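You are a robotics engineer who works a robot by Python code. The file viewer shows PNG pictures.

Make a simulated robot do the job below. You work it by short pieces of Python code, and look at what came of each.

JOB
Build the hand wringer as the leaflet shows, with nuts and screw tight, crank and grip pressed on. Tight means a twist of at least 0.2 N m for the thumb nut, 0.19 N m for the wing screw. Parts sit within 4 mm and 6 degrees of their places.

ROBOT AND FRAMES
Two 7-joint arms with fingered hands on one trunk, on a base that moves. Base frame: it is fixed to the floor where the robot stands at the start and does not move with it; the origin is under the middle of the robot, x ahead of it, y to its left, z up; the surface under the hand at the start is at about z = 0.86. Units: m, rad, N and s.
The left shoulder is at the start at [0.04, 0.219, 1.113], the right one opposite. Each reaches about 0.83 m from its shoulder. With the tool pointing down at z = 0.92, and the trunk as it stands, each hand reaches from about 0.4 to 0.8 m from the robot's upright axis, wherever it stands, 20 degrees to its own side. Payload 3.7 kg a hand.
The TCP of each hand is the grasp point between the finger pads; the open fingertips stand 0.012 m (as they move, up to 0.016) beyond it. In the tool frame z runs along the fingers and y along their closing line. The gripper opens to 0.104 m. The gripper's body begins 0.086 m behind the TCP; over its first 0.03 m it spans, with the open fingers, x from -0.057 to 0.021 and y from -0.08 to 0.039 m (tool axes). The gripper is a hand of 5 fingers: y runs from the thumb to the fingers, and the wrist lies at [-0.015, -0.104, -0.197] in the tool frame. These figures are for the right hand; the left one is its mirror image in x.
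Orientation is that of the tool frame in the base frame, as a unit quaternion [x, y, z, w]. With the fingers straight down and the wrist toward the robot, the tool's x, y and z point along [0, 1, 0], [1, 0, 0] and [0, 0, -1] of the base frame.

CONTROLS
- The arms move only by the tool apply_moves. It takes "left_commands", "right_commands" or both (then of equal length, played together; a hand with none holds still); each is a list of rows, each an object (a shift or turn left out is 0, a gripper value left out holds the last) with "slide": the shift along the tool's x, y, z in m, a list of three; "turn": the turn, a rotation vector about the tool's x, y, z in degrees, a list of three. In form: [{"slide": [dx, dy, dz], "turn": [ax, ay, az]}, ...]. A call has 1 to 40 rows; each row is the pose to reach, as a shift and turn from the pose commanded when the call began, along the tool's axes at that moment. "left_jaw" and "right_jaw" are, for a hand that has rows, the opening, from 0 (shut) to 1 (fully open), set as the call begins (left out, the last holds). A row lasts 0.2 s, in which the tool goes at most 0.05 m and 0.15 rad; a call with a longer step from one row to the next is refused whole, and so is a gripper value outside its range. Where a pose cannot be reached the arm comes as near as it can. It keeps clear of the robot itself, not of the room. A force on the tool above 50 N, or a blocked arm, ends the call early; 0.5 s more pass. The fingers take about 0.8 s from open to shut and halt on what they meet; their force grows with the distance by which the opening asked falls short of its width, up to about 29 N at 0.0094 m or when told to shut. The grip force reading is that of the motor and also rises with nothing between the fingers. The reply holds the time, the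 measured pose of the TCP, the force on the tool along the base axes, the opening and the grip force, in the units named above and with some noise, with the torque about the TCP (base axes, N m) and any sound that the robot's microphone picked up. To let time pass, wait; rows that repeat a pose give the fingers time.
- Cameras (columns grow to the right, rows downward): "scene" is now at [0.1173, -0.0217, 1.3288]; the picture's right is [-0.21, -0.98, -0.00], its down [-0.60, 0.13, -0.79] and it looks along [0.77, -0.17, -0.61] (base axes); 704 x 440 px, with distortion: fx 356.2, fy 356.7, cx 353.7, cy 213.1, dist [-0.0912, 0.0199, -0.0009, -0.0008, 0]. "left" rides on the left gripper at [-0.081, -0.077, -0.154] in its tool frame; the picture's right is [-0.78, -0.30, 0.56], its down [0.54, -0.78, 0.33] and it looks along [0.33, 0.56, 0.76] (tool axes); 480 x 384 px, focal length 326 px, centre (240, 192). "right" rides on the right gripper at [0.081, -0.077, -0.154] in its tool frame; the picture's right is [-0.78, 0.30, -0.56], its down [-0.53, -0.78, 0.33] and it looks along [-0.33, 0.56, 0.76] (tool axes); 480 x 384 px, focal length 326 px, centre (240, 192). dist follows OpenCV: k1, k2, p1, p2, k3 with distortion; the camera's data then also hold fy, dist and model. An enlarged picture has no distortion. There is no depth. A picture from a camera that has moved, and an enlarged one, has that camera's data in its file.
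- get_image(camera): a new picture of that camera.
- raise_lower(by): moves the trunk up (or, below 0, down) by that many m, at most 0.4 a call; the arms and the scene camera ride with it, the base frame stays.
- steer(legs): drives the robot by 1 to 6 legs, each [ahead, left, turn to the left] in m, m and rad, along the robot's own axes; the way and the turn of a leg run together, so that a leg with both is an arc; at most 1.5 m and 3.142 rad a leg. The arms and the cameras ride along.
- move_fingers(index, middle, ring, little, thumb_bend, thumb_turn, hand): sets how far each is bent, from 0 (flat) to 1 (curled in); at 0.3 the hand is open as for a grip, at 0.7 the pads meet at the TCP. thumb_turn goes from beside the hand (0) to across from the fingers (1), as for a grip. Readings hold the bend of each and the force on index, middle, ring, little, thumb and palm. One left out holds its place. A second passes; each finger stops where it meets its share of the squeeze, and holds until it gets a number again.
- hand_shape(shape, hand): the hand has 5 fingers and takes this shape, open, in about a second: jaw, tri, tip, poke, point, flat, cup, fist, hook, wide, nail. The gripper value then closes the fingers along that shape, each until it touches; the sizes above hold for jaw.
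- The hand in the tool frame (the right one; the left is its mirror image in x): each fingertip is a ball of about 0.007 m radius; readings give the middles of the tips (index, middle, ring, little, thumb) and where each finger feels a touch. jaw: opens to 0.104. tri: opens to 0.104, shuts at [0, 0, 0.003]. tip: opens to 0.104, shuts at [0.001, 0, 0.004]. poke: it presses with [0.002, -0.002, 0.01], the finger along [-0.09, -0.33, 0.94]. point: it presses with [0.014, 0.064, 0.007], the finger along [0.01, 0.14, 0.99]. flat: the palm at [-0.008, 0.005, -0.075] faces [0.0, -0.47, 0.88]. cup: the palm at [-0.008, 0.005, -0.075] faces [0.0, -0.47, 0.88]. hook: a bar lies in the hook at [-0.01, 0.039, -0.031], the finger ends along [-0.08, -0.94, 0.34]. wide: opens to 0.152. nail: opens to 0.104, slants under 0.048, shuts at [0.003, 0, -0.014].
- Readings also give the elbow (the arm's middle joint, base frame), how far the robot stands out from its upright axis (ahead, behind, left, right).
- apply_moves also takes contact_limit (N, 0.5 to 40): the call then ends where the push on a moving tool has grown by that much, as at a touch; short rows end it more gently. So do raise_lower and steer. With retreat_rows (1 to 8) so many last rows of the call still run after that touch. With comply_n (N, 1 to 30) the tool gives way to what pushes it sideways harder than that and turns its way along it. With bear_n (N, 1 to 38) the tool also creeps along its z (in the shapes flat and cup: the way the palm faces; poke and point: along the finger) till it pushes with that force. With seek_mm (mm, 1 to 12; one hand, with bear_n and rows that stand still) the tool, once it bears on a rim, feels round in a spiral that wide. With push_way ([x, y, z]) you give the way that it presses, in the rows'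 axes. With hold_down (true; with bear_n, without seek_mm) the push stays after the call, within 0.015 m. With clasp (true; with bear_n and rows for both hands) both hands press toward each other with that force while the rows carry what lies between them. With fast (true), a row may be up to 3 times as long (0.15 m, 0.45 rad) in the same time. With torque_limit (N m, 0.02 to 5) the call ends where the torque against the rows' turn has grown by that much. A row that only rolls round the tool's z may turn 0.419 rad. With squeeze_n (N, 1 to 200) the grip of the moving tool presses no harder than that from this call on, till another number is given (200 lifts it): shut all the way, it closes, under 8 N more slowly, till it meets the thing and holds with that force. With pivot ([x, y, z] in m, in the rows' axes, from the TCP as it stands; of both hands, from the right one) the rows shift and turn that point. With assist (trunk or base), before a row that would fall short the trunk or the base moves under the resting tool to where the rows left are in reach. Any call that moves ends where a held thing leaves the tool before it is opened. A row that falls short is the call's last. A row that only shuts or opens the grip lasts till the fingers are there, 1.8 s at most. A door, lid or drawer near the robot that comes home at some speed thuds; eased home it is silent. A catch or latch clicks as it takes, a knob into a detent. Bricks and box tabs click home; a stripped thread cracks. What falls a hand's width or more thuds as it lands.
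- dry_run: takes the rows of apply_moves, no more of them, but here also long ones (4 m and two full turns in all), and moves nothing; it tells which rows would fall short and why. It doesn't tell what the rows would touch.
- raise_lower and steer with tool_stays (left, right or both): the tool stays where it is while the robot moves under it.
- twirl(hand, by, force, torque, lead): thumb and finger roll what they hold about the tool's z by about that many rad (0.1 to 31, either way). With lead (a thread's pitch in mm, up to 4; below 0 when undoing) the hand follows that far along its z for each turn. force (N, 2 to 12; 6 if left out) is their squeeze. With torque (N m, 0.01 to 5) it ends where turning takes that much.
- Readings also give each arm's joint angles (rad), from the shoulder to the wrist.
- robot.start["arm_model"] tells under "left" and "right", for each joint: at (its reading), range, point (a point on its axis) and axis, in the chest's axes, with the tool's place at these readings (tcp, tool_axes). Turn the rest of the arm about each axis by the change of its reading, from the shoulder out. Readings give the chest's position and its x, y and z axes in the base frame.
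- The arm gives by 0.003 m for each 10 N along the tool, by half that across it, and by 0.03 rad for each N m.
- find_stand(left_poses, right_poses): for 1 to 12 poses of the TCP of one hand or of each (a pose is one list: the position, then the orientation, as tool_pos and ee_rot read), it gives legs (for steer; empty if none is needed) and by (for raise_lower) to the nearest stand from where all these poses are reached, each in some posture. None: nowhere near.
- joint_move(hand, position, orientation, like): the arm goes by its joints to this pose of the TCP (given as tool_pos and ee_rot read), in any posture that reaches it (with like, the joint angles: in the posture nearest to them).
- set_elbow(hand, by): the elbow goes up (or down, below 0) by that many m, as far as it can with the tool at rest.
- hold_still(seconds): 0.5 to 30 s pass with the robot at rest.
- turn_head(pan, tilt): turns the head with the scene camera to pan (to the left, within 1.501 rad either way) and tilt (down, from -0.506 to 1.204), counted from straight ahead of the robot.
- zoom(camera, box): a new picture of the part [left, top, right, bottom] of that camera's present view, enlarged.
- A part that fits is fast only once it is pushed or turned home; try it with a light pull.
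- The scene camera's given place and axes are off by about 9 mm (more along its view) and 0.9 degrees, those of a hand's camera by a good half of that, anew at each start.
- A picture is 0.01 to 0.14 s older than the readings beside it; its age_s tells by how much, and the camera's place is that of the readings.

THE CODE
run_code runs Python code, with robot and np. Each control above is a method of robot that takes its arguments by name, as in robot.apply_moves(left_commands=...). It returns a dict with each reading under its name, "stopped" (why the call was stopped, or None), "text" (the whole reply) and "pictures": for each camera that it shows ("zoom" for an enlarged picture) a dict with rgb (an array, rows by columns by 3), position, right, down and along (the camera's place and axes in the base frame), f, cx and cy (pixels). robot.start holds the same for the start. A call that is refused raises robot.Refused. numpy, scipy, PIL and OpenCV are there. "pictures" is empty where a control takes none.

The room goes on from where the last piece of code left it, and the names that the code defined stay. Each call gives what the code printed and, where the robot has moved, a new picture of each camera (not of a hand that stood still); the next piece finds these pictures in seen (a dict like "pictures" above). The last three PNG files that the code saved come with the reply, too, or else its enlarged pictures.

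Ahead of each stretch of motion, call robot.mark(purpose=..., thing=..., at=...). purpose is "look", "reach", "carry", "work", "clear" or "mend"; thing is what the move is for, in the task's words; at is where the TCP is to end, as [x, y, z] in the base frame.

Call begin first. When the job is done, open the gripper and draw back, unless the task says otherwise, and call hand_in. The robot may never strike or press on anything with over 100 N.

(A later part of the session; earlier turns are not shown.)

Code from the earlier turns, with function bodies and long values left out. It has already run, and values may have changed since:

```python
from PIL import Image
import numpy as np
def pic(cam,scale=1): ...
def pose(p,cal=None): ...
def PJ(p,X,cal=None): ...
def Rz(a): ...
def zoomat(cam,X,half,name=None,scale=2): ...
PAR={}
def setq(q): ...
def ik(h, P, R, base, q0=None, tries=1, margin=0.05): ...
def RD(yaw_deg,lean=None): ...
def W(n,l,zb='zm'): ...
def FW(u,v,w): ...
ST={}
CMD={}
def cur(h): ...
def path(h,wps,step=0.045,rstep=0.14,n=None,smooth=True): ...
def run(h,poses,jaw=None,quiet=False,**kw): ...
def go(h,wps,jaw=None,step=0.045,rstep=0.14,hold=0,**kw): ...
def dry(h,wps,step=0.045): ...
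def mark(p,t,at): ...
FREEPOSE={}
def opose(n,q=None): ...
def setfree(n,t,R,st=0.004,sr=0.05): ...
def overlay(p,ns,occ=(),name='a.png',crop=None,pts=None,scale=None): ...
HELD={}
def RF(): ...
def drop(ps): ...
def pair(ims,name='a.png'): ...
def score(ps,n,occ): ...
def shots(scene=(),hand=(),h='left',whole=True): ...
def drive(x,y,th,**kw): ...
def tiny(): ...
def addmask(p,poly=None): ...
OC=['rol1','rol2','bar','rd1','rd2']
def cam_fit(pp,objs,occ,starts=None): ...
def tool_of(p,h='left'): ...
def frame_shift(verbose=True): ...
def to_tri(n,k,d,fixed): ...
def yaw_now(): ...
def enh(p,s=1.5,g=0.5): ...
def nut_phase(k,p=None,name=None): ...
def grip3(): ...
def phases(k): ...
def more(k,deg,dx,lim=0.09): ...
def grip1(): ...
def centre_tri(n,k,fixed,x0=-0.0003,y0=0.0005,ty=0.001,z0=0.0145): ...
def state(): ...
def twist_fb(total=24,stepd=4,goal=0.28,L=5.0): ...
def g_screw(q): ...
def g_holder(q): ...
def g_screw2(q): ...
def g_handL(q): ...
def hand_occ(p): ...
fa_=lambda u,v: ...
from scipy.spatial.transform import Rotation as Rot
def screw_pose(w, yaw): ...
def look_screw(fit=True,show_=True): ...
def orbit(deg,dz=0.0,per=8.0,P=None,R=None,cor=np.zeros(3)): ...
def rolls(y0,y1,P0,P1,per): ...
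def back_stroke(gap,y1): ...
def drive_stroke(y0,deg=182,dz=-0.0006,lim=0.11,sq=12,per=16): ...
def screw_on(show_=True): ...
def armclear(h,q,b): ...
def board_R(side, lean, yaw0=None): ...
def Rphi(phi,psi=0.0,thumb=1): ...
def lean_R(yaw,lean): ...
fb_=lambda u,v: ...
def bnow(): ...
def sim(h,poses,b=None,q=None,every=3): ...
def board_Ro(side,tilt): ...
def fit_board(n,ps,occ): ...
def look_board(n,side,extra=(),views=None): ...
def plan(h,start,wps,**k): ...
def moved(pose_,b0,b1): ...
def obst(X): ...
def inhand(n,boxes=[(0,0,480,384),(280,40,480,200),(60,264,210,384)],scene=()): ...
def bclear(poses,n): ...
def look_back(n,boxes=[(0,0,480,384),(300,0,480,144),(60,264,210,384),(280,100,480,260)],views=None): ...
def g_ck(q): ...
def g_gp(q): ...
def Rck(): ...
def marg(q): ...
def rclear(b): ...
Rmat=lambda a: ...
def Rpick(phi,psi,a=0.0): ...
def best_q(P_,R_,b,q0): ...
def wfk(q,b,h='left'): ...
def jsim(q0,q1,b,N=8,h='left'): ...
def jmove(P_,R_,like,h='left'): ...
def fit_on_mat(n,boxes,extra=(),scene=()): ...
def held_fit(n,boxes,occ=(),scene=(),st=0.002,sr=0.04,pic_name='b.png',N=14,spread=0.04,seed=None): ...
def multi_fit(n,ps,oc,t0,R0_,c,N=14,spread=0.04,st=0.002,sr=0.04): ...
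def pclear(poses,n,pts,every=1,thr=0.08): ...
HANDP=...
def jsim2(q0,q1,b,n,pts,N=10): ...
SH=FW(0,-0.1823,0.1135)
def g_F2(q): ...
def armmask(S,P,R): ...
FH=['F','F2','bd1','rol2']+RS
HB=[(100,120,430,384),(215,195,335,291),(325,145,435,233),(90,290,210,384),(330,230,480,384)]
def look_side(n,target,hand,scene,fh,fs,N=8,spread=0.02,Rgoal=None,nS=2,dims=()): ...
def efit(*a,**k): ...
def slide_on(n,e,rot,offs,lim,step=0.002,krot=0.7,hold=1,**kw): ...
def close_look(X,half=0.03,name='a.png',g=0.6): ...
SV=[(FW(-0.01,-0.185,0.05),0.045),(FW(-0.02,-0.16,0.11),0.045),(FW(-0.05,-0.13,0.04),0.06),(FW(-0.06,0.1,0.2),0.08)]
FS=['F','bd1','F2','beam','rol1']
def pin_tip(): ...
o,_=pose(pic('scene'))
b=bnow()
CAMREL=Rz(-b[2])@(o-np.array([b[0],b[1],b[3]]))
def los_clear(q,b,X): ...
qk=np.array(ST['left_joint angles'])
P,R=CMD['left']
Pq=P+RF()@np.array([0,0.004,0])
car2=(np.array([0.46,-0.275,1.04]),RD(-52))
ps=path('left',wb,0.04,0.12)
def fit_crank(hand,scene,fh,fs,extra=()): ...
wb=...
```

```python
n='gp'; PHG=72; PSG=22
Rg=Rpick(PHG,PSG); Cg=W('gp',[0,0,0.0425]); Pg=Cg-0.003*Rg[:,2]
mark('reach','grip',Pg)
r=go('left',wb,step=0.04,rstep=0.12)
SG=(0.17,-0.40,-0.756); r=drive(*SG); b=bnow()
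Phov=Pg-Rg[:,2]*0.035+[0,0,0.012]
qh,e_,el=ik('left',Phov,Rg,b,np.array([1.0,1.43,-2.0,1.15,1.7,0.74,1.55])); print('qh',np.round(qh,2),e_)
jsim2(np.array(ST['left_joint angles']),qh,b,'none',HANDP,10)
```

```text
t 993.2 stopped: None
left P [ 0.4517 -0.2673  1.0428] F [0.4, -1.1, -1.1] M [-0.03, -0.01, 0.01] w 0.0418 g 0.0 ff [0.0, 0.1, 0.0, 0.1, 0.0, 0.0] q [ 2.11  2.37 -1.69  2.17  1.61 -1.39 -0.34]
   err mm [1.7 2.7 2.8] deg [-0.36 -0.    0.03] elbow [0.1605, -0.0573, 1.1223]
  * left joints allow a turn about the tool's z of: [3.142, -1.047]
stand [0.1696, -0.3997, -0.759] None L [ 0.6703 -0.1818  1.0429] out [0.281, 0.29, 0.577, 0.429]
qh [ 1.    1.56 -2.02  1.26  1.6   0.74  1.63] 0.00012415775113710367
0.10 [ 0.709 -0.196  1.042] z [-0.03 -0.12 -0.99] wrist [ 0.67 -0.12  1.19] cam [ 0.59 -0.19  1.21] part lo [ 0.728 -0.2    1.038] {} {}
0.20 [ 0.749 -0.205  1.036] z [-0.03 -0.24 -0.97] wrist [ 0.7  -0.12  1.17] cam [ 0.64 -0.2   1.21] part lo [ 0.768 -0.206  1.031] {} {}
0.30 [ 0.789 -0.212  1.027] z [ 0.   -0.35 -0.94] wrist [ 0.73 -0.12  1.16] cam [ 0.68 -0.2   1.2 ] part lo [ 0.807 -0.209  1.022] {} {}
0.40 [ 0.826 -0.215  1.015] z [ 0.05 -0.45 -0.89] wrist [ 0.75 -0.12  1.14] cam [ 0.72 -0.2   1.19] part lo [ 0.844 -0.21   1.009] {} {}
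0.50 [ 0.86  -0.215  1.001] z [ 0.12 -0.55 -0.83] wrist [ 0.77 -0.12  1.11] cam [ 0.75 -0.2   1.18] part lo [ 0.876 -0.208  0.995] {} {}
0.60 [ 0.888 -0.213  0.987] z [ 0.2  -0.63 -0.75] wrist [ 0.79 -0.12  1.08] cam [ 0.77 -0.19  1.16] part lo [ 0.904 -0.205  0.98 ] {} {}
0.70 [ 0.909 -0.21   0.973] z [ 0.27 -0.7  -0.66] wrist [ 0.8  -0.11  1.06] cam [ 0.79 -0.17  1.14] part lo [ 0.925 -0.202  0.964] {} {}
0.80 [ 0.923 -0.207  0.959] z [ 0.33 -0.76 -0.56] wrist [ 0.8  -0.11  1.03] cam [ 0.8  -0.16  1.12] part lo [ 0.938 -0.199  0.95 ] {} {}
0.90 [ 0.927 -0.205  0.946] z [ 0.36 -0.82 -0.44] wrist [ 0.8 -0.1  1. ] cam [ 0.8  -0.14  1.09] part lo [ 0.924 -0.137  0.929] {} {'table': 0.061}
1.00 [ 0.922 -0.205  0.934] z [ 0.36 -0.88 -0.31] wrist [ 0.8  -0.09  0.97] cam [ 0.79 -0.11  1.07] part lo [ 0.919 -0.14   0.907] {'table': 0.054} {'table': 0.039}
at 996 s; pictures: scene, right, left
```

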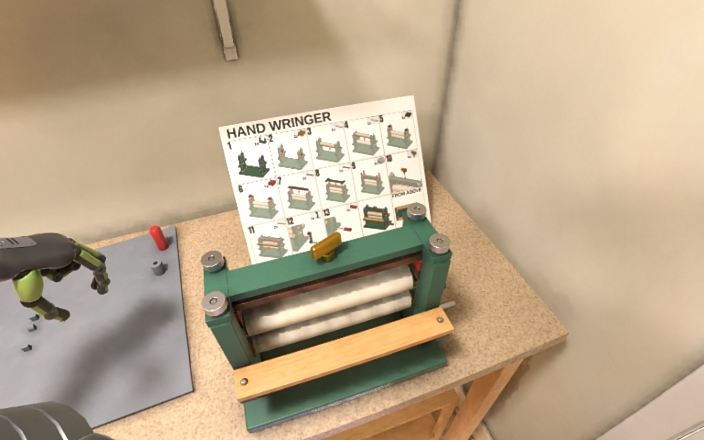

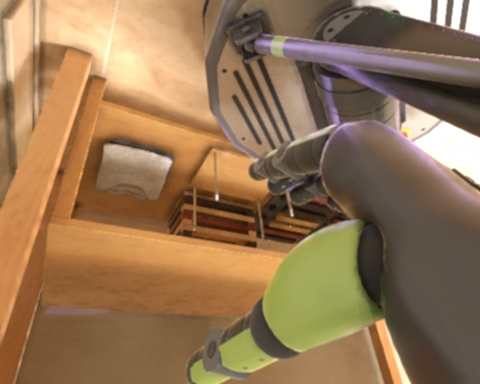

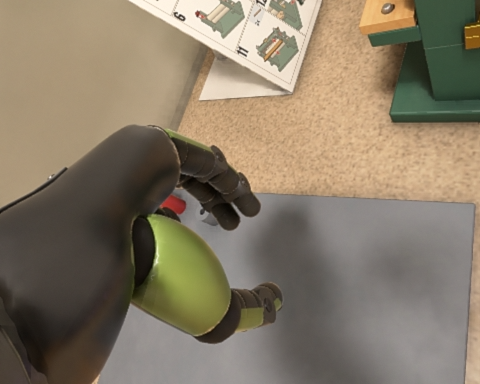

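```python
r=jmove(Phov,Rg,qh); state()
pp=pic('left'); print(PJ(pp,W('gp',[0,0,0.06])),PJ(pp,W('gp',[0,0,0])))
t,Ro,P,R=fit_on_mat('gp',[(200,170,360,298),(180,150,400,326)])
print('axis point in tool',R.T@(t+Ro@np.array([0,0,0.0425])-P))
p=zoomat('scene',W('gp',[0,0.04,0.03]),0.07); Image.fromarray(np.asarray(p['rgb']).astype('uint8')).resize((1056,663),Image.LANCZOS).save('a.png')
```

```text
t 999.0 stopped: None
left P [ 0.9226 -0.2071  0.935 ] F [0.7, 0.1, -0.4] M [-0.01, 0.06, -0.02] w 0.0418 g 0.1 ff [0.0, 0.0, 0.0, 0.0, 0.0, 0.1] q [ 1.08  1.56 -2.11  1.26  1.61  0.74  1.62]
   err mm [ 1.  -2.   0.7] deg [ 0.04  0.03 -0.06] elbow [0.5778, -0.0481, 1.2179]
T -0.02 g 0.1 ff [0.0, 0.0, 0.0] tips [[-8.3, 27.3], [9.0, 27.6], [0.1, -28.2]] F [0.3 0.7 0.3]
[[285.0476 256.5276]] [[234.87   295.4355]]
score 0.69 shift mm [-0.4 -1.5 -0.3] rot [ 0.01 -0.01  0.  ] pic-cmd [-1.4  1.1  0.9]
axis point in tool [ 0.0117 -0.0001  0.0448]
at 999 s; pictures: scene, left, b.png, a.png
```

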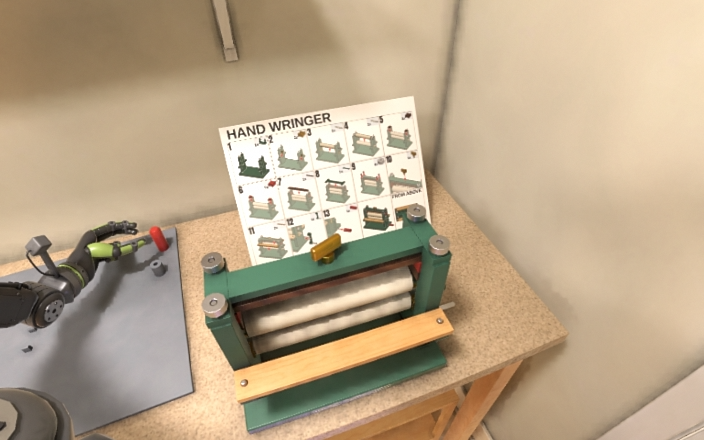

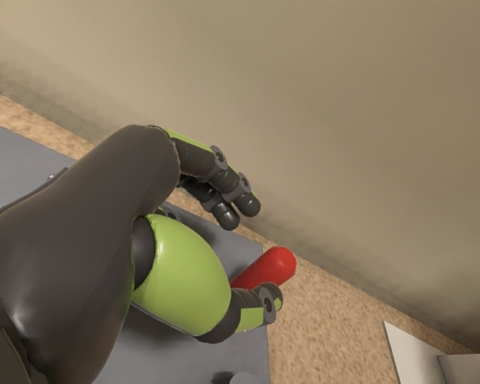

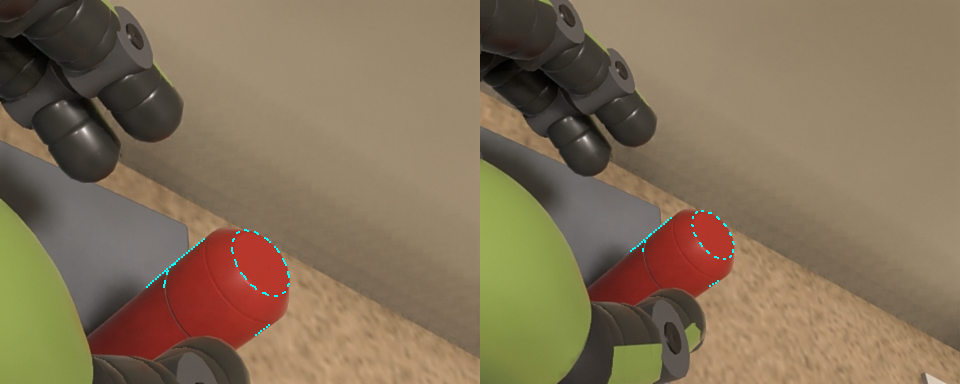

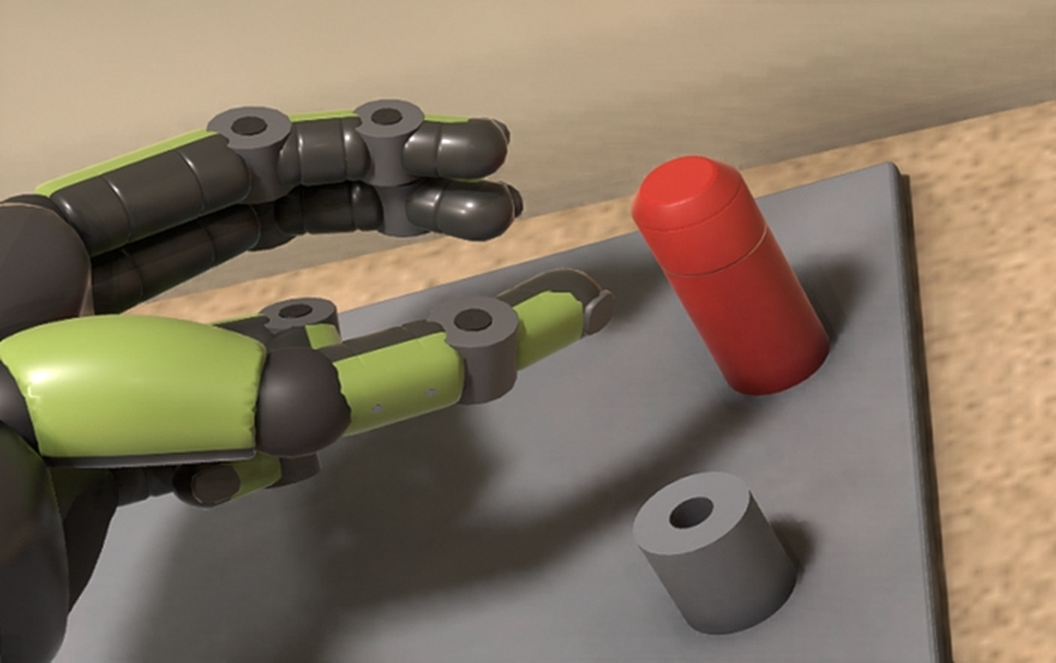

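```python
ps=shots(scene=[(W('gp',[0,0,0.03]),0.05)],hand=[(200,170,360,298)]); setq(PAR); hand_occ(ps[1]); addmask(ps[1])
setfree('gp',t,Ro,0.003,1e-4); efit([(p,['gp'],['hand'] if p['cam']=='left' else []) for p in ps],['gp_d0','gp_d1','gp_d2'],rads=(0.003,0.0015,0.0006),verbose=False)
t2,_=opose('gp'); P,R=tool_of(ps[1]); print(np.round((t2-t)*1000,1),score(ps[:1],'gp',[]),score(ps[1:],'gp',['hand']),R.T@(t2+[0,0,0.0425]-P)); ps[1].pop('mask'); drop(ps)
Pc,Rc=CMD['left']; Pg=(t+t2)/2+[0,0,0.0425]-R@np.array([0,-0.0004,0.0025])+(Pc-P)*0.7; print(Pg)
r=go('left',[(Pg-Rg[:,2]*0.018+[0,0,0.003],Rg)],step=0.02,quiet=True)
r=go('left',[(Pg,Rg)],step=0.005,hold=1,contact_limit=2.5); state()
t,Ro,P,R=fit_on_mat('gp',[(200,170,360,298)]); print('axis point in tool',R.T@(t+Ro@np.array([0,0,0.0425])-P))
p=zoomat('scene',W('gp',[0,0.04,0.03]),0.07); overlay(p,['gp'],[],name='a.png',scale=1.5)
```

```text
[-0.1  0.1  1.2] 0.8846918605221086 0.459513705771339 [ 0.0105 -0.0001  0.0442]
[ 0.9351 -0.2385  0.9111]
t 1001.9 stopped: None
left P [ 0.9329 -0.2387  0.9118] F [-0.7, 0.2, -0.3] M [-0.01, 0.01, 0.01] w 0.0418 g 0.1 ff [0.0, 0.0, 0.1, 0.1, 0.1, 0.0] q [ 1.04  1.44 -2.1   1.2   1.71  0.75  1.56]
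   err mm [-2.2 -0.2  0.7] deg [ 0.04  0.03 -0.06] elbow [0.5977, -0.0681, 1.1994]
  * left joints allow a turn about the tool's z of: [0.873, -0.524]
T 0.01 g 0.1 ff [0.0, 0.0, 0.1] tips [[-8.3, 27.3], [9.0, 27.6], [0.1, -28.2]] F [ 0.4 -0.6 -0.3]
score 0.81 shift mm [-0.1 -0.8 -0.4] rot [0.01 0.02 0.  ] pic-cmd [-1.8  1.4  0.6]
axis point in tool [0.0005 0.0007 0.0031]
at 1002 s; pictures: scene, left, b.png, a.png
```

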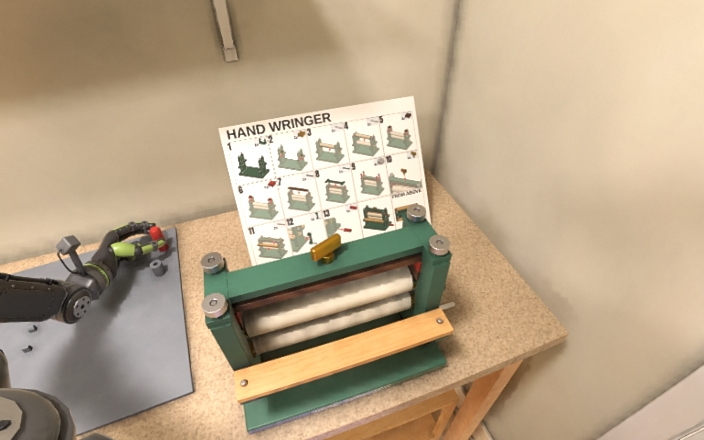

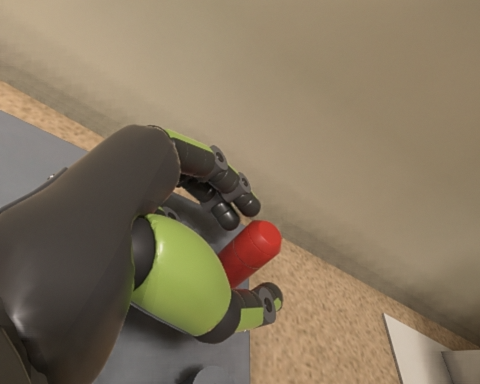

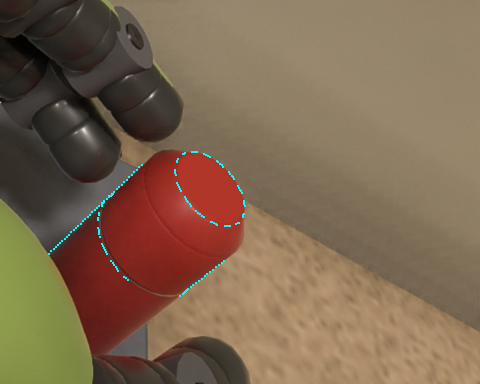

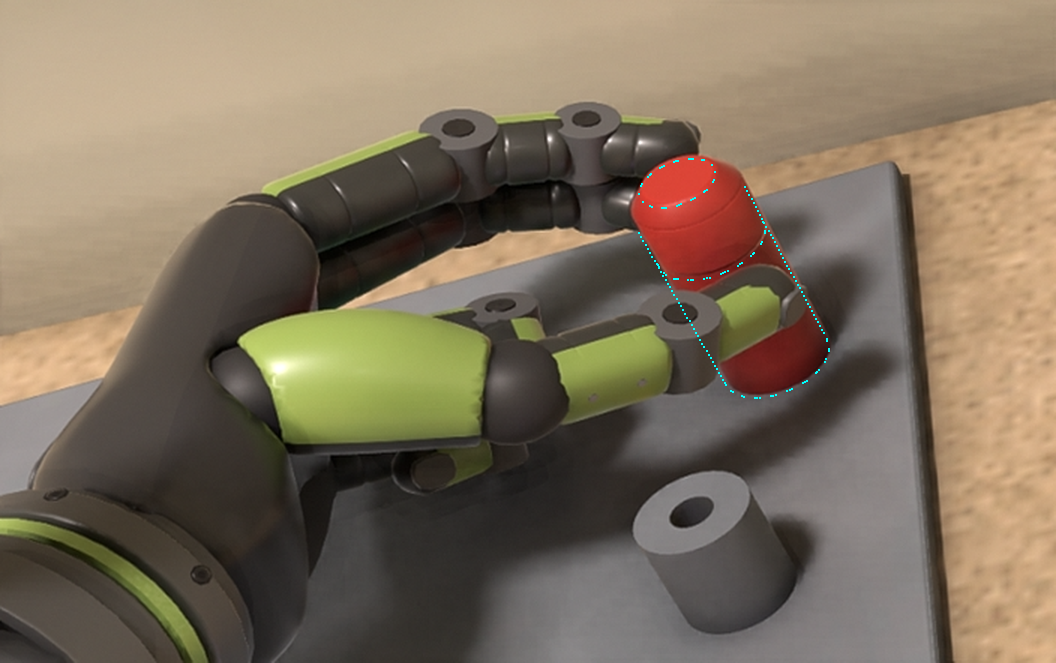

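```python
Pc,Rc=CMD['left']; Pq=Pc+Rc@np.array([0.0,0.0008,0.0003])+[0,0,-0.001]
HELD['gp']=(R.T@(t-P-(Pq-Pc)),R.T@Ro)
r=run('left',[(Pq,Rc)],jaw=0.0,squeeze_n=18); state()
mark('carry','grip',FW(0,-0.275,0.036))
r=go('left',[(Pq+[0,0,0.008],Rc),(Pq+[-0.003,0.003,0.028],Rc)],step=0.009,hold=1); state()
GPB=[(200,170,360,298),(225,200,305,264)]
held_fit('gp',GPB,scene=[(cur('left')[0]+[0,0,-0.015],0.05)],N=10,sr=np.array([0.05,0.05,0.05]))
```

```text
t 1002.5 stopped: None
left P [ 0.9356 -0.2376  0.9103] F [-0.3, 0.0, 0.4] M [0.0, -0.04, 0.0] w 0.0326 g 0.1 ff [0.0, 0.1, 0.0, 0.0, 0.0, 0.0] q [ 1.04  1.44 -2.1   1.19  1.71  0.76  1.57]
   err mm [-0.4  0.9  0.3] deg [ 0.04  0.03 -0.06] elbow [0.5975, -0.0705, 1.1976]
  * left joints allow a turn about the tool's z of: [0.873, -0.524]
T 0.00 g 0.1 ff [0.0, 0.1, 0.0] tips [[-8.7, 21.9], [8.9, 20.7], [0.0, -23.5]] F [-0.3 -0.3 -0.2]
t 1004.1 stopped: None
left P [ 0.9345 -0.235   0.9381] F [-0.2, -0.1, -0.5] M [-0.02, 0.03, 0.0] w 0.0176 g 18.4 ff [8.2, 8.6, 0.0, 0.0, 16.6, 0.1] q [ 1.09  1.52 -2.05  1.28  1.66  0.68  1.54]
   err mm [1.5 0.5 0.1] deg [ 0.04  0.03 -0.06] elbow [0.5845, -0.0526, 1.2125]
  * left_touch: [[-0.0095, 0.0101, 0.003], [0.0086, 0.0088, 0.0047], -, -, [-0.0005, -0.0127, 0.003]]
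  * left joints allow a turn about the tool's z of: [0.873, -0.524]
T 0.00 g 18.4 ff [8.2, 8.6, 16.6] tips [[-9.2, 15.9], [10.2, 12.8], [-1.2, -18.5]] F [ 0.5 -0.2  0.2]
score 0.80 held [ 0.0397 -0.0036  0.0178] change (part axes) mm [-2.5 -3.3 -0.4] deg [-1.8   2.36  1.88]
tips on part [[16.8, 3.5, 51.7], [12.4, 9.1, 33.4], [-16.5, -4.5, 42.9]]
at 1004 s; pictures: scene, left, b.png, a.png
```

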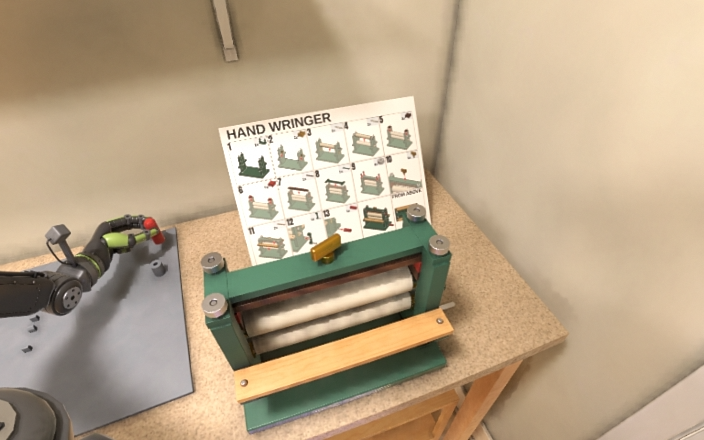

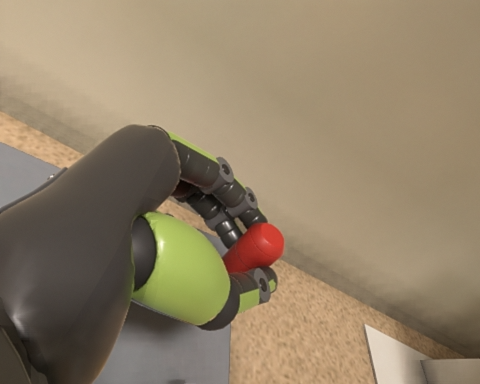

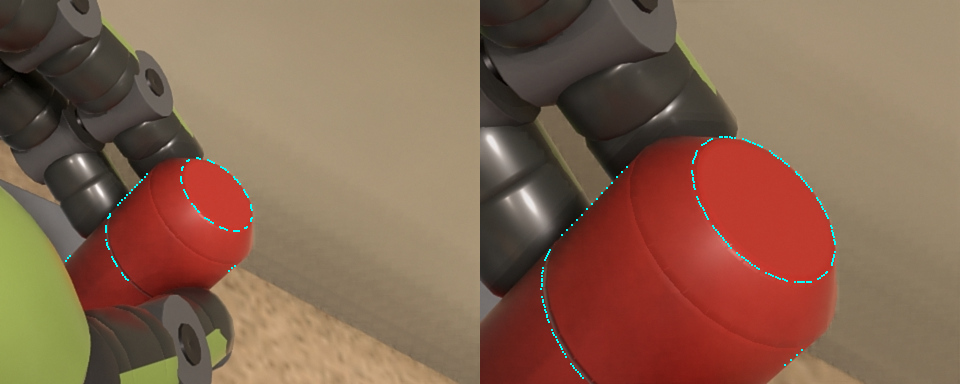

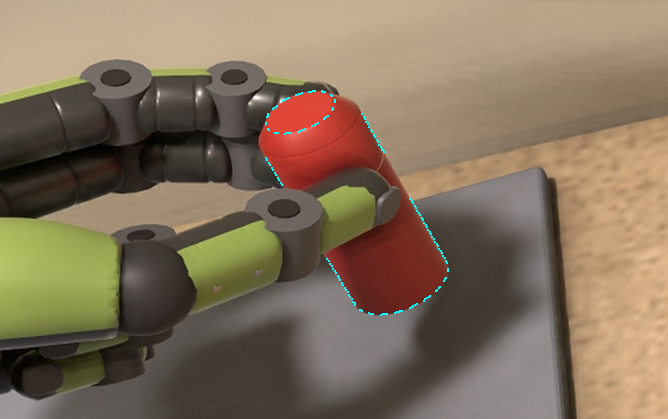

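```python
GPP=np.array([[x,y,z] for x,y in((0.012,0),(-0.012,0),(0,0.012),(0,-0.012)) for z in(0,0.03,0.06)])
b0=bnow(); SP=(-0.045,-0.485,-0.76,b0[3]); car2=(np.array([0.45,-0.27,1.04]),RD(-52)); car=moved(car2,SP,b0)
qc,e_,el=ik('left',*car,b0,np.array([2.05,2.35,-1.68,2.17,1.61,-1.35,-0.34])); print(np.round(qc,2),e_)
jsim2(np.array(ST['left_joint angles']),qc,b0,'gp',GPP,8)
r=jmove(*car,qc); state()
r=drive(*SP[:3]); state()
held_fit('gp',GPB,scene=[(cur('left')[0]+[0,0,-0.01],0.05)],N=10,sr=np.array([0.05,0.05,0.05]))
```

```text
[ 2.05  2.39 -1.69  2.19  1.62 -1.34 -0.34] 1.8403623004652278e-06
0.12 [ 0.93  -0.236  0.953] z [ 0.34 -0.82 -0.47] wrist [ 0.81 -0.13  1.01] cam [ 0.8  -0.17  1.1 ] part lo [ 0.928 -0.246  0.908] {} {'table': 0.04}
0.25 [ 0.915 -0.235  0.969] z [ 0.27 -0.74 -0.61] wrist [ 0.8  -0.13  1.04] cam [ 0.79 -0.19  1.13] part lo [ 0.912 -0.236  0.923] {} {'table': 0.055}
0.38 [ 0.888 -0.234  0.986] z [ 0.19 -0.66 -0.73] wrist [ 0.79 -0.13  1.08] cam [ 0.77 -0.2   1.16] part lo [ 0.885 -0.228  0.94 ] {} {'table': 0.072}
0.50 [ 0.852 -0.232  1.003] z [ 0.09 -0.56 -0.82] wrist [ 0.77 -0.13  1.11] cam [ 0.74 -0.21  1.18] part lo [ 0.85  -0.218  0.959] {} {}
0.62 [ 0.809 -0.226  1.018] z [ 0.02 -0.44 -0.9 ] wrist [ 0.74 -0.13  1.14] cam [ 0.7  -0.21  1.19] part lo [ 0.811 -0.205  0.977] {} {}
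0.75 [ 0.762 -0.216  1.03 ] z [-0.03 -0.3  -0.95] wrist [ 0.71 -0.13  1.16] cam [ 0.65 -0.2   1.21] part lo [ 0.77  -0.19   0.992] {} {}
0.88 [ 0.713 -0.201  1.038] z [-0.03 -0.15 -0.99] wrist [ 0.67 -0.12  1.18] cam [ 0.6  -0.19  1.21] part lo [ 0.729 -0.173  1.004] {} {}
1.00 [ 0.664 -0.184  1.04 ] z [-0.  0. -1.] wrist [ 0.63 -0.12  1.19] cam [ 0.54 -0.17  1.21] part lo [ 0.688 -0.156  1.012] {} {}
Traceback (most recent call last):
  File "code276", line 5, in <module>
    r=jmove(*car,qc); state()
  File "code245", line 4, in jmove
    r=upd(robot.joint_move(hand=h,position=[float(x) for x in P_],orientation=[float(x) for x in Rot.from_matrix(R_).as_quat()],like=[float(x) for x in like])); CMD[h]=(np.array(P_),np.array(R_)); brief(r,(h,));
          ~~~~~~~~~~~~~~~~^^^^^^^^^^^^^^^^^^^^^^^^^^^^^^^^^^^^^^^^^^^^^^^^^^^^^^^^^^^^^^^^^^^^^^^^^^^^^^^^^^^^^^^^^^^^^^^^^^^^^^^^^^^^^^^^^^^^^^^^^^^^^^^^^^^^
Refused: it found no way there; nothing moved
at 1004 s; pictures: scene
```

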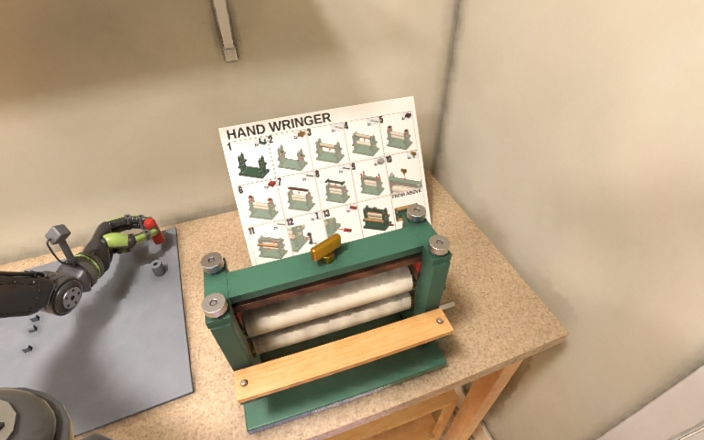

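```python
P,R=CMD['left']; wl=[(P+np.array([-0.03,0.012,0.06]),Rpick(62,PSG))]
q=sim('left',path('left',wl),every=1); jsim2(q,qc,b0,'gp',GPP,4)
r=go('left',wl,step=0.03)
try:
    r=jmove(*car,qc); state(); ok=True
except robot.Refused as ex: print('refused',ex); ok=False
if ok:
    r=drive(*SP[:3]); state()
    held_fit('gp',GPB,scene=[(cur('left')[0]+[0,0,-0.01],0.05)],N=10,sr=np.array([0.05,0.05,0.05]))
```

```text
0 [ 0.92 -0.23  0.97] [ 1.19  1.68 -1.99  1.45  1.63  0.47  1.41] 0.000 [ 0.55 -0.02  1.23] {}
1 [ 0.9  -0.22  1.  ] [ 1.24  1.82 -1.88  1.6   1.71  0.25  1.21] 0.000 [0.52 0.   1.25] {}
0.25 [ 0.861 -0.231  1.015] z [ 0.17 -0.7  -0.7 ] wrist [ 0.76 -0.12  1.11] cam [ 0.75 -0.19  1.19] part lo [ 0.856 -0.226  0.969] {} {}
0.50 [ 0.801 -0.227  1.031] z [ 0.03 -0.5  -0.87] wrist [ 0.73 -0.13  1.15] cam [ 0.69 -0.2   1.21] part lo [ 0.801 -0.209  0.988] {} {}
0.75 [ 0.732 -0.21   1.039] z [-0.03 -0.25 -0.97] wrist [ 0.68 -0.12  1.18] cam [ 0.62 -0.2   1.21] part lo [ 0.743 -0.184  1.003] {} {}
1.00 [ 0.664 -0.184  1.04 ] z [-0.  0. -1.] wrist [ 0.63 -0.12  1.19] cam [ 0.54 -0.17  1.21] part lo [ 0.688 -0.156  1.012] {} {}
t 1005.9 stopped: None
left P [ 0.9038 -0.2226  0.9974] F [-0.2, 0.7, -0.7] M [0.02, 0.0, 0.01] w 0.0175 g 17.7 ff [7.8, 8.9, 0.0, 0.0, 16.5, 0.0] q [ 1.25  1.82 -1.89  1.6   1.72  0.24  1.2 ]
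   err mm [ 0.8  0.9 -0.6] deg [-0.11  0.22 -0.08] elbow [0.5228, 0.0022, 1.2505]
  * left_touch: [[-0.0091, 0.0098, 0.003], [0.0093, 0.0089, 0.0039], -, -, [0.0007, -0.0129, 0.0033]]
  * left joints allow a turn about the tool's z of: [1.745, -0.175]
refused it found no way there; nothing moved
at 1006 s; pictures: scene, left
```

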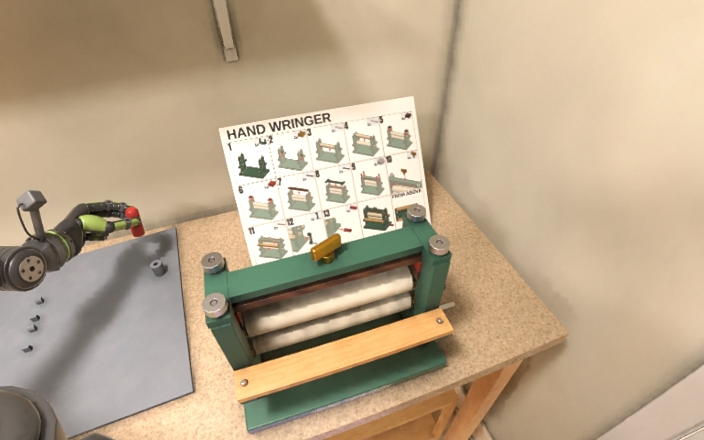

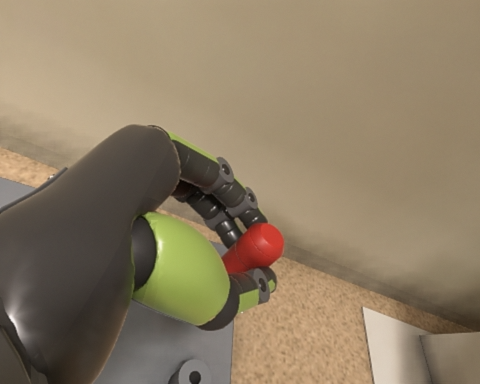

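```python
qn=np.array(ST['left_joint angles']); wl=[wfk(qn+(qc-qn)*f,b0) for f in np.linspace(0,1,7)[1:-1]]+[car]
ps=path('left',wl,0.04,0.12); q=sim('left',ps,every=1); dry('left',wl); tiny()
```

```text
0 [ 0.89 -0.23  1.  ] [ 1.24  1.86 -1.83  1.65  1.65  0.14  1.15] 0.000 [0.51 0.01 1.25] {}
1 [ 0.88 -0.23  1.01] [ 1.23  1.9  -1.76  1.7   1.54  0.04  1.15] 0.000 [0.5  0.01 1.26] {}
2 [ 0.86 -0.23  1.01] [ 0.84  1.94 -1.49  1.74  1.36  0.11  1.35] 0.000 [0.51 0.   1.3 ] {}
3 [ 0.84 -0.23  1.02] [ 0.66  1.99 -1.36  1.79  1.21  0.14  1.45] 0.000 [ 0.51 -0.01  1.33] {}
4 [ 0.83 -0.23  1.02] [ 0.52  2.06 -1.27  1.83  1.11  0.18  1.5 ] 0.000 [ 0.5  -0.01  1.35] {}
5 [ 0.81 -0.23  1.03] [ 0.43  2.12 -1.23  1.87  1.04  0.22  1.51] 0.000 [ 0.5  -0.02  1.38] {}
6 [ 0.79 -0.23  1.03] [ 0.36  2.18 -1.21  1.91  0.97  0.26  1.5 ] 0.000 [ 0.5  -0.03  1.39] {}
7 [ 0.77 -0.22  1.03] [ 0.33  2.24 -1.21  1.95  0.91  0.29  1.47] 0.000 [ 0.49 -0.04  1.41] {}
8 [ 0.75 -0.22  1.04] [ 0.3   2.3  -1.21  1.99  0.85  0.32  1.43] 0.000 [ 0.48 -0.05  1.43] {}
9 [ 0.74 -0.21  1.04] [ 0.29  2.35 -1.23  2.03  0.79  0.35  1.38] 0.000 [ 0.47 -0.06  1.44] {}
10 [ 0.72 -0.21  1.04] [ 0.28  2.39 -1.25  2.07  0.73  0.37  1.33] 0.000 [ 0.47 -0.06  1.45] {}
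11 [ 0.7  -0.2   1.04] [ 0.28  2.44 -1.27  2.11  0.67  0.39  1.27] 0.000 [ 0.46 -0.07  1.46] {}
12 [ 0.68 -0.19  1.04] [ 0.28  2.48 -1.29  2.15  0.61  0.41  1.2 ] 0.000 [ 0.45 -0.07  1.47] {}
13 [ 0.66 -0.18  1.04] [ 0.3   2.52 -1.31  2.19  0.51  0.41  1.17] 0.000 [ 0.44 -0.07  1.47] {}
every row is in reach
left fingertips at the last pose, as now bent (base frame): [[0.666, -0.201, 1.037], [0.68, -0.188, 1.036], [0.682, -0.164, 1.105], [0.69, -0.157, 1.111], [0.653, -0.17, 1.037]]
at 1006 s; pictures: scene, a.png
```

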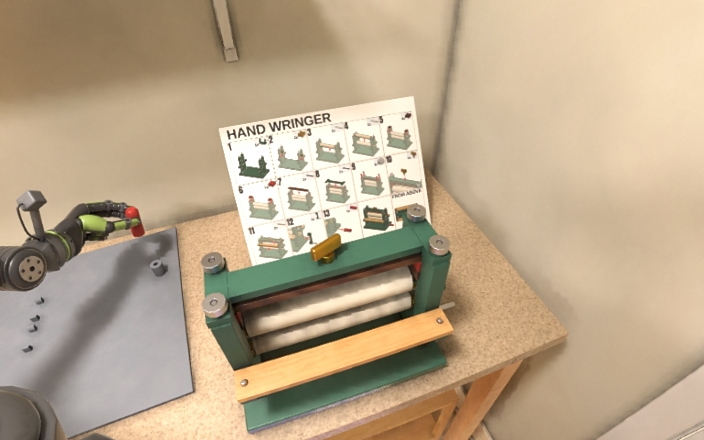

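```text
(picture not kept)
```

```python
ok=False
for f in(0.6,0.45,0.33):
    qm=qn+(qc-qn)*f; Pm_,Rm_=wfk(qm,b0)
    try: r=jmove(Pm_,Rm_,qm); ok=True; print('went',f,np.round(qm,2)); break
    except robot.Refused as ex: print(f,'refused',ex)
state()
if ok:
    ps=path('left',[car],0.04,0.12); q=sim('left',ps,every=2); dry('left',[car])
```

```text
t 1008.4 stopped: None
left P [ 0.7738 -0.2214  1.039 ] F [-0.2, 0.0, -0.6] M [0.02, 0.01, 0.0] w 0.0169 g 18.0 ff [7.2, 10.3, 0.0, 0.0, 17.5, 0.0] q [ 1.66  2.15 -1.73  1.96  1.68 -0.68  0.29]
   err mm [0.8 0.8 3.9] deg [0.16 0.07 0.11] elbow [0.4262, 0.0419, 1.219]
  * left_touch: [[-0.0093, 0.0099, 0.0029], [0.009, 0.0089, 0.0041], -, -, [0.0018, -0.0128, 0.0037]]
went 0.6 [ 1.73  2.16 -1.77  1.95  1.66 -0.71  0.28]
T 0.00 g 18.0 ff [7.2, 10.3, 17.5] tips [[-10.0, 14.2], [8.8, 13.6], [0.5, -17.6]] F [ 0.2 -0.3  0.6]
1 [ 0.74 -0.21  1.04] [ 1.66  2.22 -1.69  2.02  1.74 -0.79  0.02] 0.000 [0.4  0.05 1.22] {}
3 [ 0.7  -0.2   1.04] [ 1.65  2.29 -1.63  2.1   1.77 -0.91 -0.19] 0.000 [0.38 0.05 1.22] {}
5 [ 0.66 -0.18  1.04] [ 1.63  2.37 -1.58  2.19  1.78 -1.01 -0.38] 0.000 [0.36 0.05 1.22] {}
every row is in reach
left fingertips at the last pose, as now bent (base frame): [[0.666, -0.201, 1.042], [0.68, -0.19, 1.041], [0.682, -0.166, 1.11], [0.69, -0.157, 1.116], [0.654, -0.169, 1.042]]
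at 1008 s; pictures: scene, left
```

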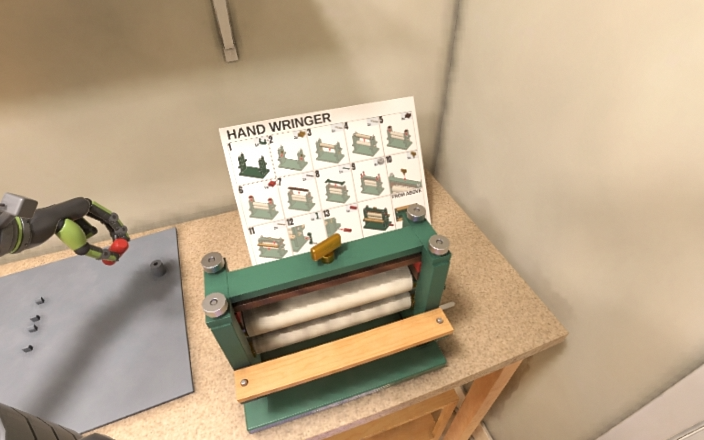

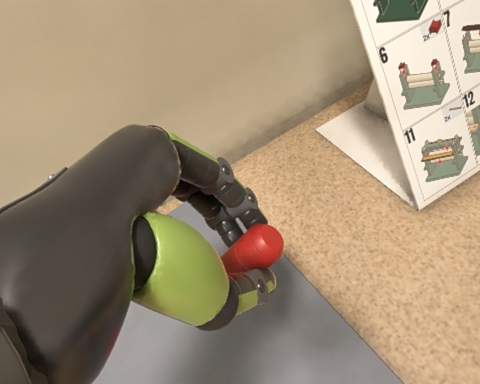

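```python
r=go('left',[car],step=0.04,rstep=0.12)
r=drive(*SP[:3]); state()
held_fit('gp',GPB,scene=[(cur('left')[0]+[0,0,-0.01],0.05)],N=10,sr=np.array([0.05,0.05,0.05]))
def gp_goal(Rnom):
    """tool orientation near Rnom at which the grip's axis lies along the pin"""
    a=Rnom@HELD['gp'][1][:,2]; d=opose('ck')[1][:,2]; c=np.cross(a,d); return Rot.from_rotvec(c/np.linalg.norm(c)*np.arctan2(np.linalg.norm(c),a@d)).as_matrix()@Rnom
Rf_=gp_goal(Rphi(72,0)); Pf=pin_tip()+RF()@np.array([0,-0.008,0])-Rf_@HELD['gp'][0]; print(RF().T@(Pf-FW(0,0,0)),np.round(RF().T@Rf_,2))
w3=[(FW(-0.135,0.15,0.22),RD(-48)),(FW(-0.134,0.04,0.235),RD(-38)),(FW(-0.14,-0.09,0.215),Rz(np.radians(-20))@Rphi(82,0)),(FW(-0.115,-0.235,0.15),Rz(np.radians(-6))@Rphi(75,0)),(Pf+RF()@np.array([-0.02,-0.003,0.025]),Rf_),(Pf,Rf_)]
ps=path('left',w3,0.03,0.1); q=sim('left',ps,every=3); pclear(ps,'gp',GPP,2); dry('left',w3); print('los',los_clear(q,bnow(),pin_tip()))
```

```text
t 1010.7 stopped: None
left P [ 0.6628 -0.1862  1.0438] F [-0.5, 0.4, 0.2] M [0.0, 0.04, -0.02] w 0.0169 g 17.7 ff [7.9, 9.2, 0.0, 0.0, 17.0, 0.1] q [ 1.62  2.36 -1.56  2.2   1.78 -1.02 -0.36]
   err mm [-1.6 -2.   3.8] deg [-0.    0.   -0.14] elbow [0.3566, 0.0509, 1.2261]
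  * left_touch: [[-0.0102, 0.01, 0.0036], [0.0086, 0.0091, 0.0041], -, -, [-0.0001, -0.0132, 0.0024]]
  * left joints allow a turn about the tool's z of: [3.142, -0.873]
stand [-0.0526, -0.4816, -0.765] None L [ 0.4447 -0.276   1.0434] out [0.268, 0.288, 0.57, 0.429]
T -0.01 g 18.3 ff [7.9, 9.1, 17.0] tips [[-10.0, 14.2], [9.0, 13.4], [-0.3, -17.9]] F [ 0.  -0.5  0.7]
score 0.76 held [ 0.0407 -0.002   0.0186] change (part axes) mm [ 1.8  0.1 -1.1] deg [ 1.2  -1.47  0.96]
tips on part [[14.7, 3.8, 53.2], [12.4, 9.2, 35.2], [-16.5, -3.6, 43.5]]
[ 0.0016 -0.2772  0.0388] [[ 0.02  1.    0.01]
 [ 0.95 -0.02  0.31]
 [ 0.31  0.   -0.95]]
2 [ 0.43 -0.35  1.08] [ 1.55  2.2  -1.39  2.39  1.61 -1.03  0.14] 0.000 [ 0.19 -0.04  1.24] {}
5 [ 0.42 -0.44  1.09] [ 1.49  1.85 -1.24  2.46  1.39 -1.22  0.72] 0.006 [ 0.29 -0.08  1.25] {}
8 [ 0.41 -0.52  1.09] [ 1.49  1.36 -1.24  2.46  1.13 -1.61  1.23] 0.002 [ 0.4  -0.19  1.24] {}
11 [ 0.41 -0.61  1.07] [ 1.49  0.9  -1.35  2.27  0.98 -1.91  1.52] 0.000 [ 0.44 -0.33  1.22] {'frame': 0.068}
14 [ 0.41 -0.69  1.04] [ 1.48  0.59 -1.46  1.92  0.9  -1.95  1.6 ] 0.000 [ 0.43 -0.42  1.21] {'frame': 0.062}
17 [ 0.44 -0.76  1.  ] [ 1.44  0.35 -1.53  1.5   0.83 -1.89  1.57] 0.000 [ 0.41 -0.49  1.2 ] {'frame': 0.084, 'wall': 0.059}
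20 [ 0.49 -0.79  0.94] [ 1.38  0.2  -1.59  1.05  0.78 -1.67  1.42] 0.000 [ 0.38 -0.53  1.18] {'frame': 0.063, 'wall': 0.02}
22 [ 0.53 -0.8   0.9 ] [ 1.33  0.09 -1.61  0.71  0.75 -1.49  1.31] 0.000 [ 0.36 -0.56  1.16] {'frame': 0.054, 'wall': 0.012}
1 [-0.13   0.184  0.204] part {'frame': 0.069} hand {'frame': 0.04}
3 [-0.135  0.13   0.222] part {'frame': 0.052} hand {'frame': 0.033}
5 [-0.134  0.072  0.231] part {'frame': 0.06} hand {'frame': 0.047}
7 [-0.135  0.015  0.231] part {} hand {'frame': 0.07}
9 [-0.138 -0.043  0.222] part {} hand {'frame': 0.07}
11 [-0.137 -0.099  0.21 ] part {} hand {'frame': 0.045}
13 [-0.129 -0.152  0.187] part {'frame': 0.046} hand {'frame': 0.034}
15 [-0.12  -0.204  0.164] part {'frame': 0.024} hand {'frame': 0.041}
17 [-0.097 -0.242  0.135] part {'frame': 0.046} hand {'frame': 0.056}
19 [-0.057 -0.262  0.098] part {'frame': 0.064, 'table': 0.077} hand {}
21 [-0.017 -0.277  0.06 ] part {'frame': 0.073, 'table': 0.04} hand {'table': 0.041}
22 [ 0.002 -0.277  0.039] part {'frame': 0.069, 'table': 0.018} hand {'table': 0.019}
every row is in reach
left fingertips at the last pose, as now bent (base frame): [[0.546, -0.806, 0.9], [0.547, -0.788, 0.905], [0.529, -0.793, 0.975], [0.529, -0.783, 0.985], [0.515, -0.794, 0.903]]
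los -0.0023202510234433676
at 1013 s; pictures: scene, right, left, b.png, a.png
```

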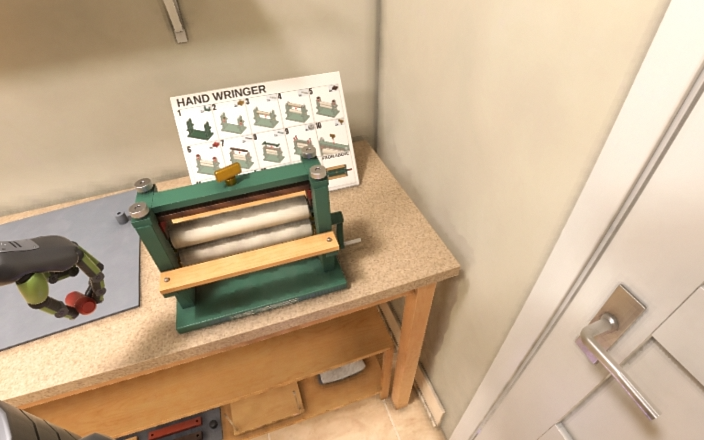

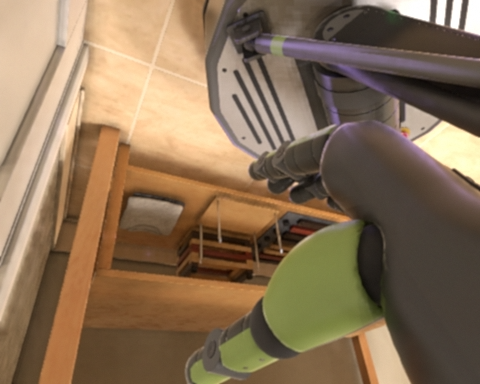

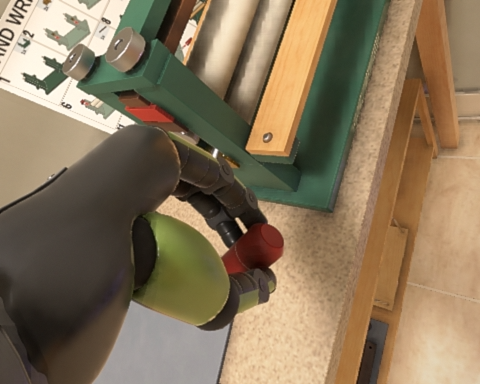

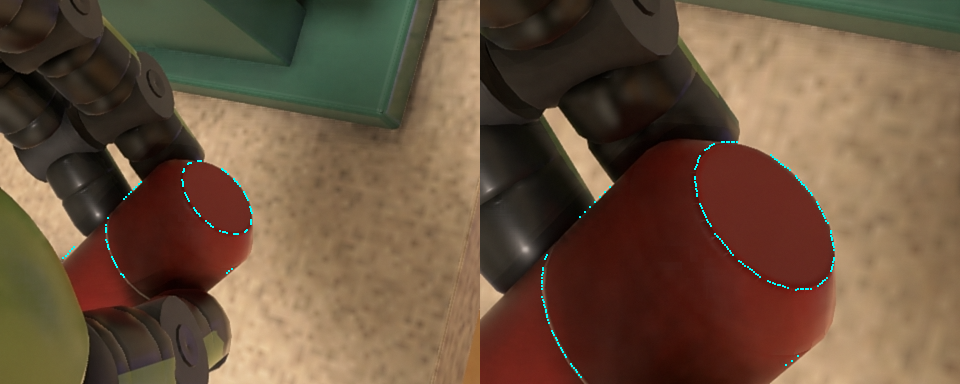

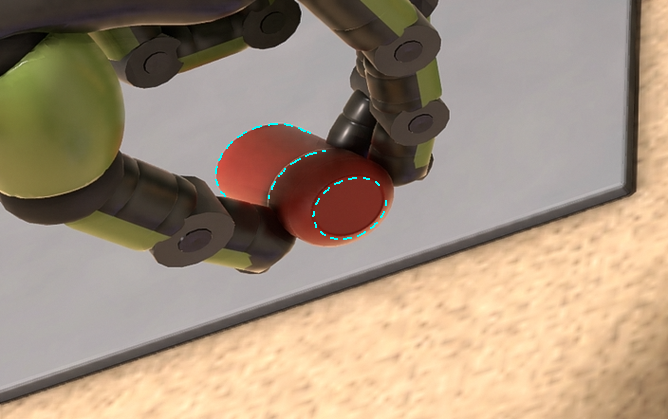

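```python
mark('carry','grip',Pf)
ps=path('left',w3[:5],0.03,0.1); ps+=plan('left',ps[-1],[w3[5]],step=0.009,rstep=0.05); ps+=[ps[-1]]; print(len(ps))
r=run('left',ps); state(); qn=np.array(ST['left_joint angles'])
print(armclear('left',qn,bnow())[0],'los',los_clear(qn,bnow(),pin_tip()))
p=close_look(pin_tip(),0.05,'c.png',0.7)
```

```text
27
t 1019.6 stopped: None
left P [ 0.5346 -0.7963  0.9046] F [-0.9, 0.4, -0.2] M [-0.03, 0.01, 0.03] w 0.0164 g 17.6 ff [7.9, 8.9, 0.0, 0.0, 16.8, 0.1] q [ 1.42  0.12 -1.8   0.8   0.93 -1.46  1.39]
   err mm [3.2 1.1 1.5] deg [ 0.06 -0.05 -0.05] elbow [0.3733, -0.555, 1.1786]
  * left_touch: [[-0.0079, 0.0103, 0.003], [0.0079, 0.0091, 0.0034], -, -, [-0.0012, -0.0136, 0.003]]
  * left joints allow a turn about the tool's z of: [1.745, -0.349]
T 0.03 g 17.6 ff [7.9, 8.9, 16.8] tips [[-8.3, 15.3], [7.6, 13.0], [-1.4, -18.2]] F [ 0.2 -0.9  0.3]
{'frame': np.float64(0.050064814157517214), 'leaf': np.float64(0.2961322462649542), 'table': np.float64(0.14371904186074494), 'wall': np.float64(0.017018348863112844)} los 0.01064290048834416
at 1020 s; pictures: scene, left, c.png
```

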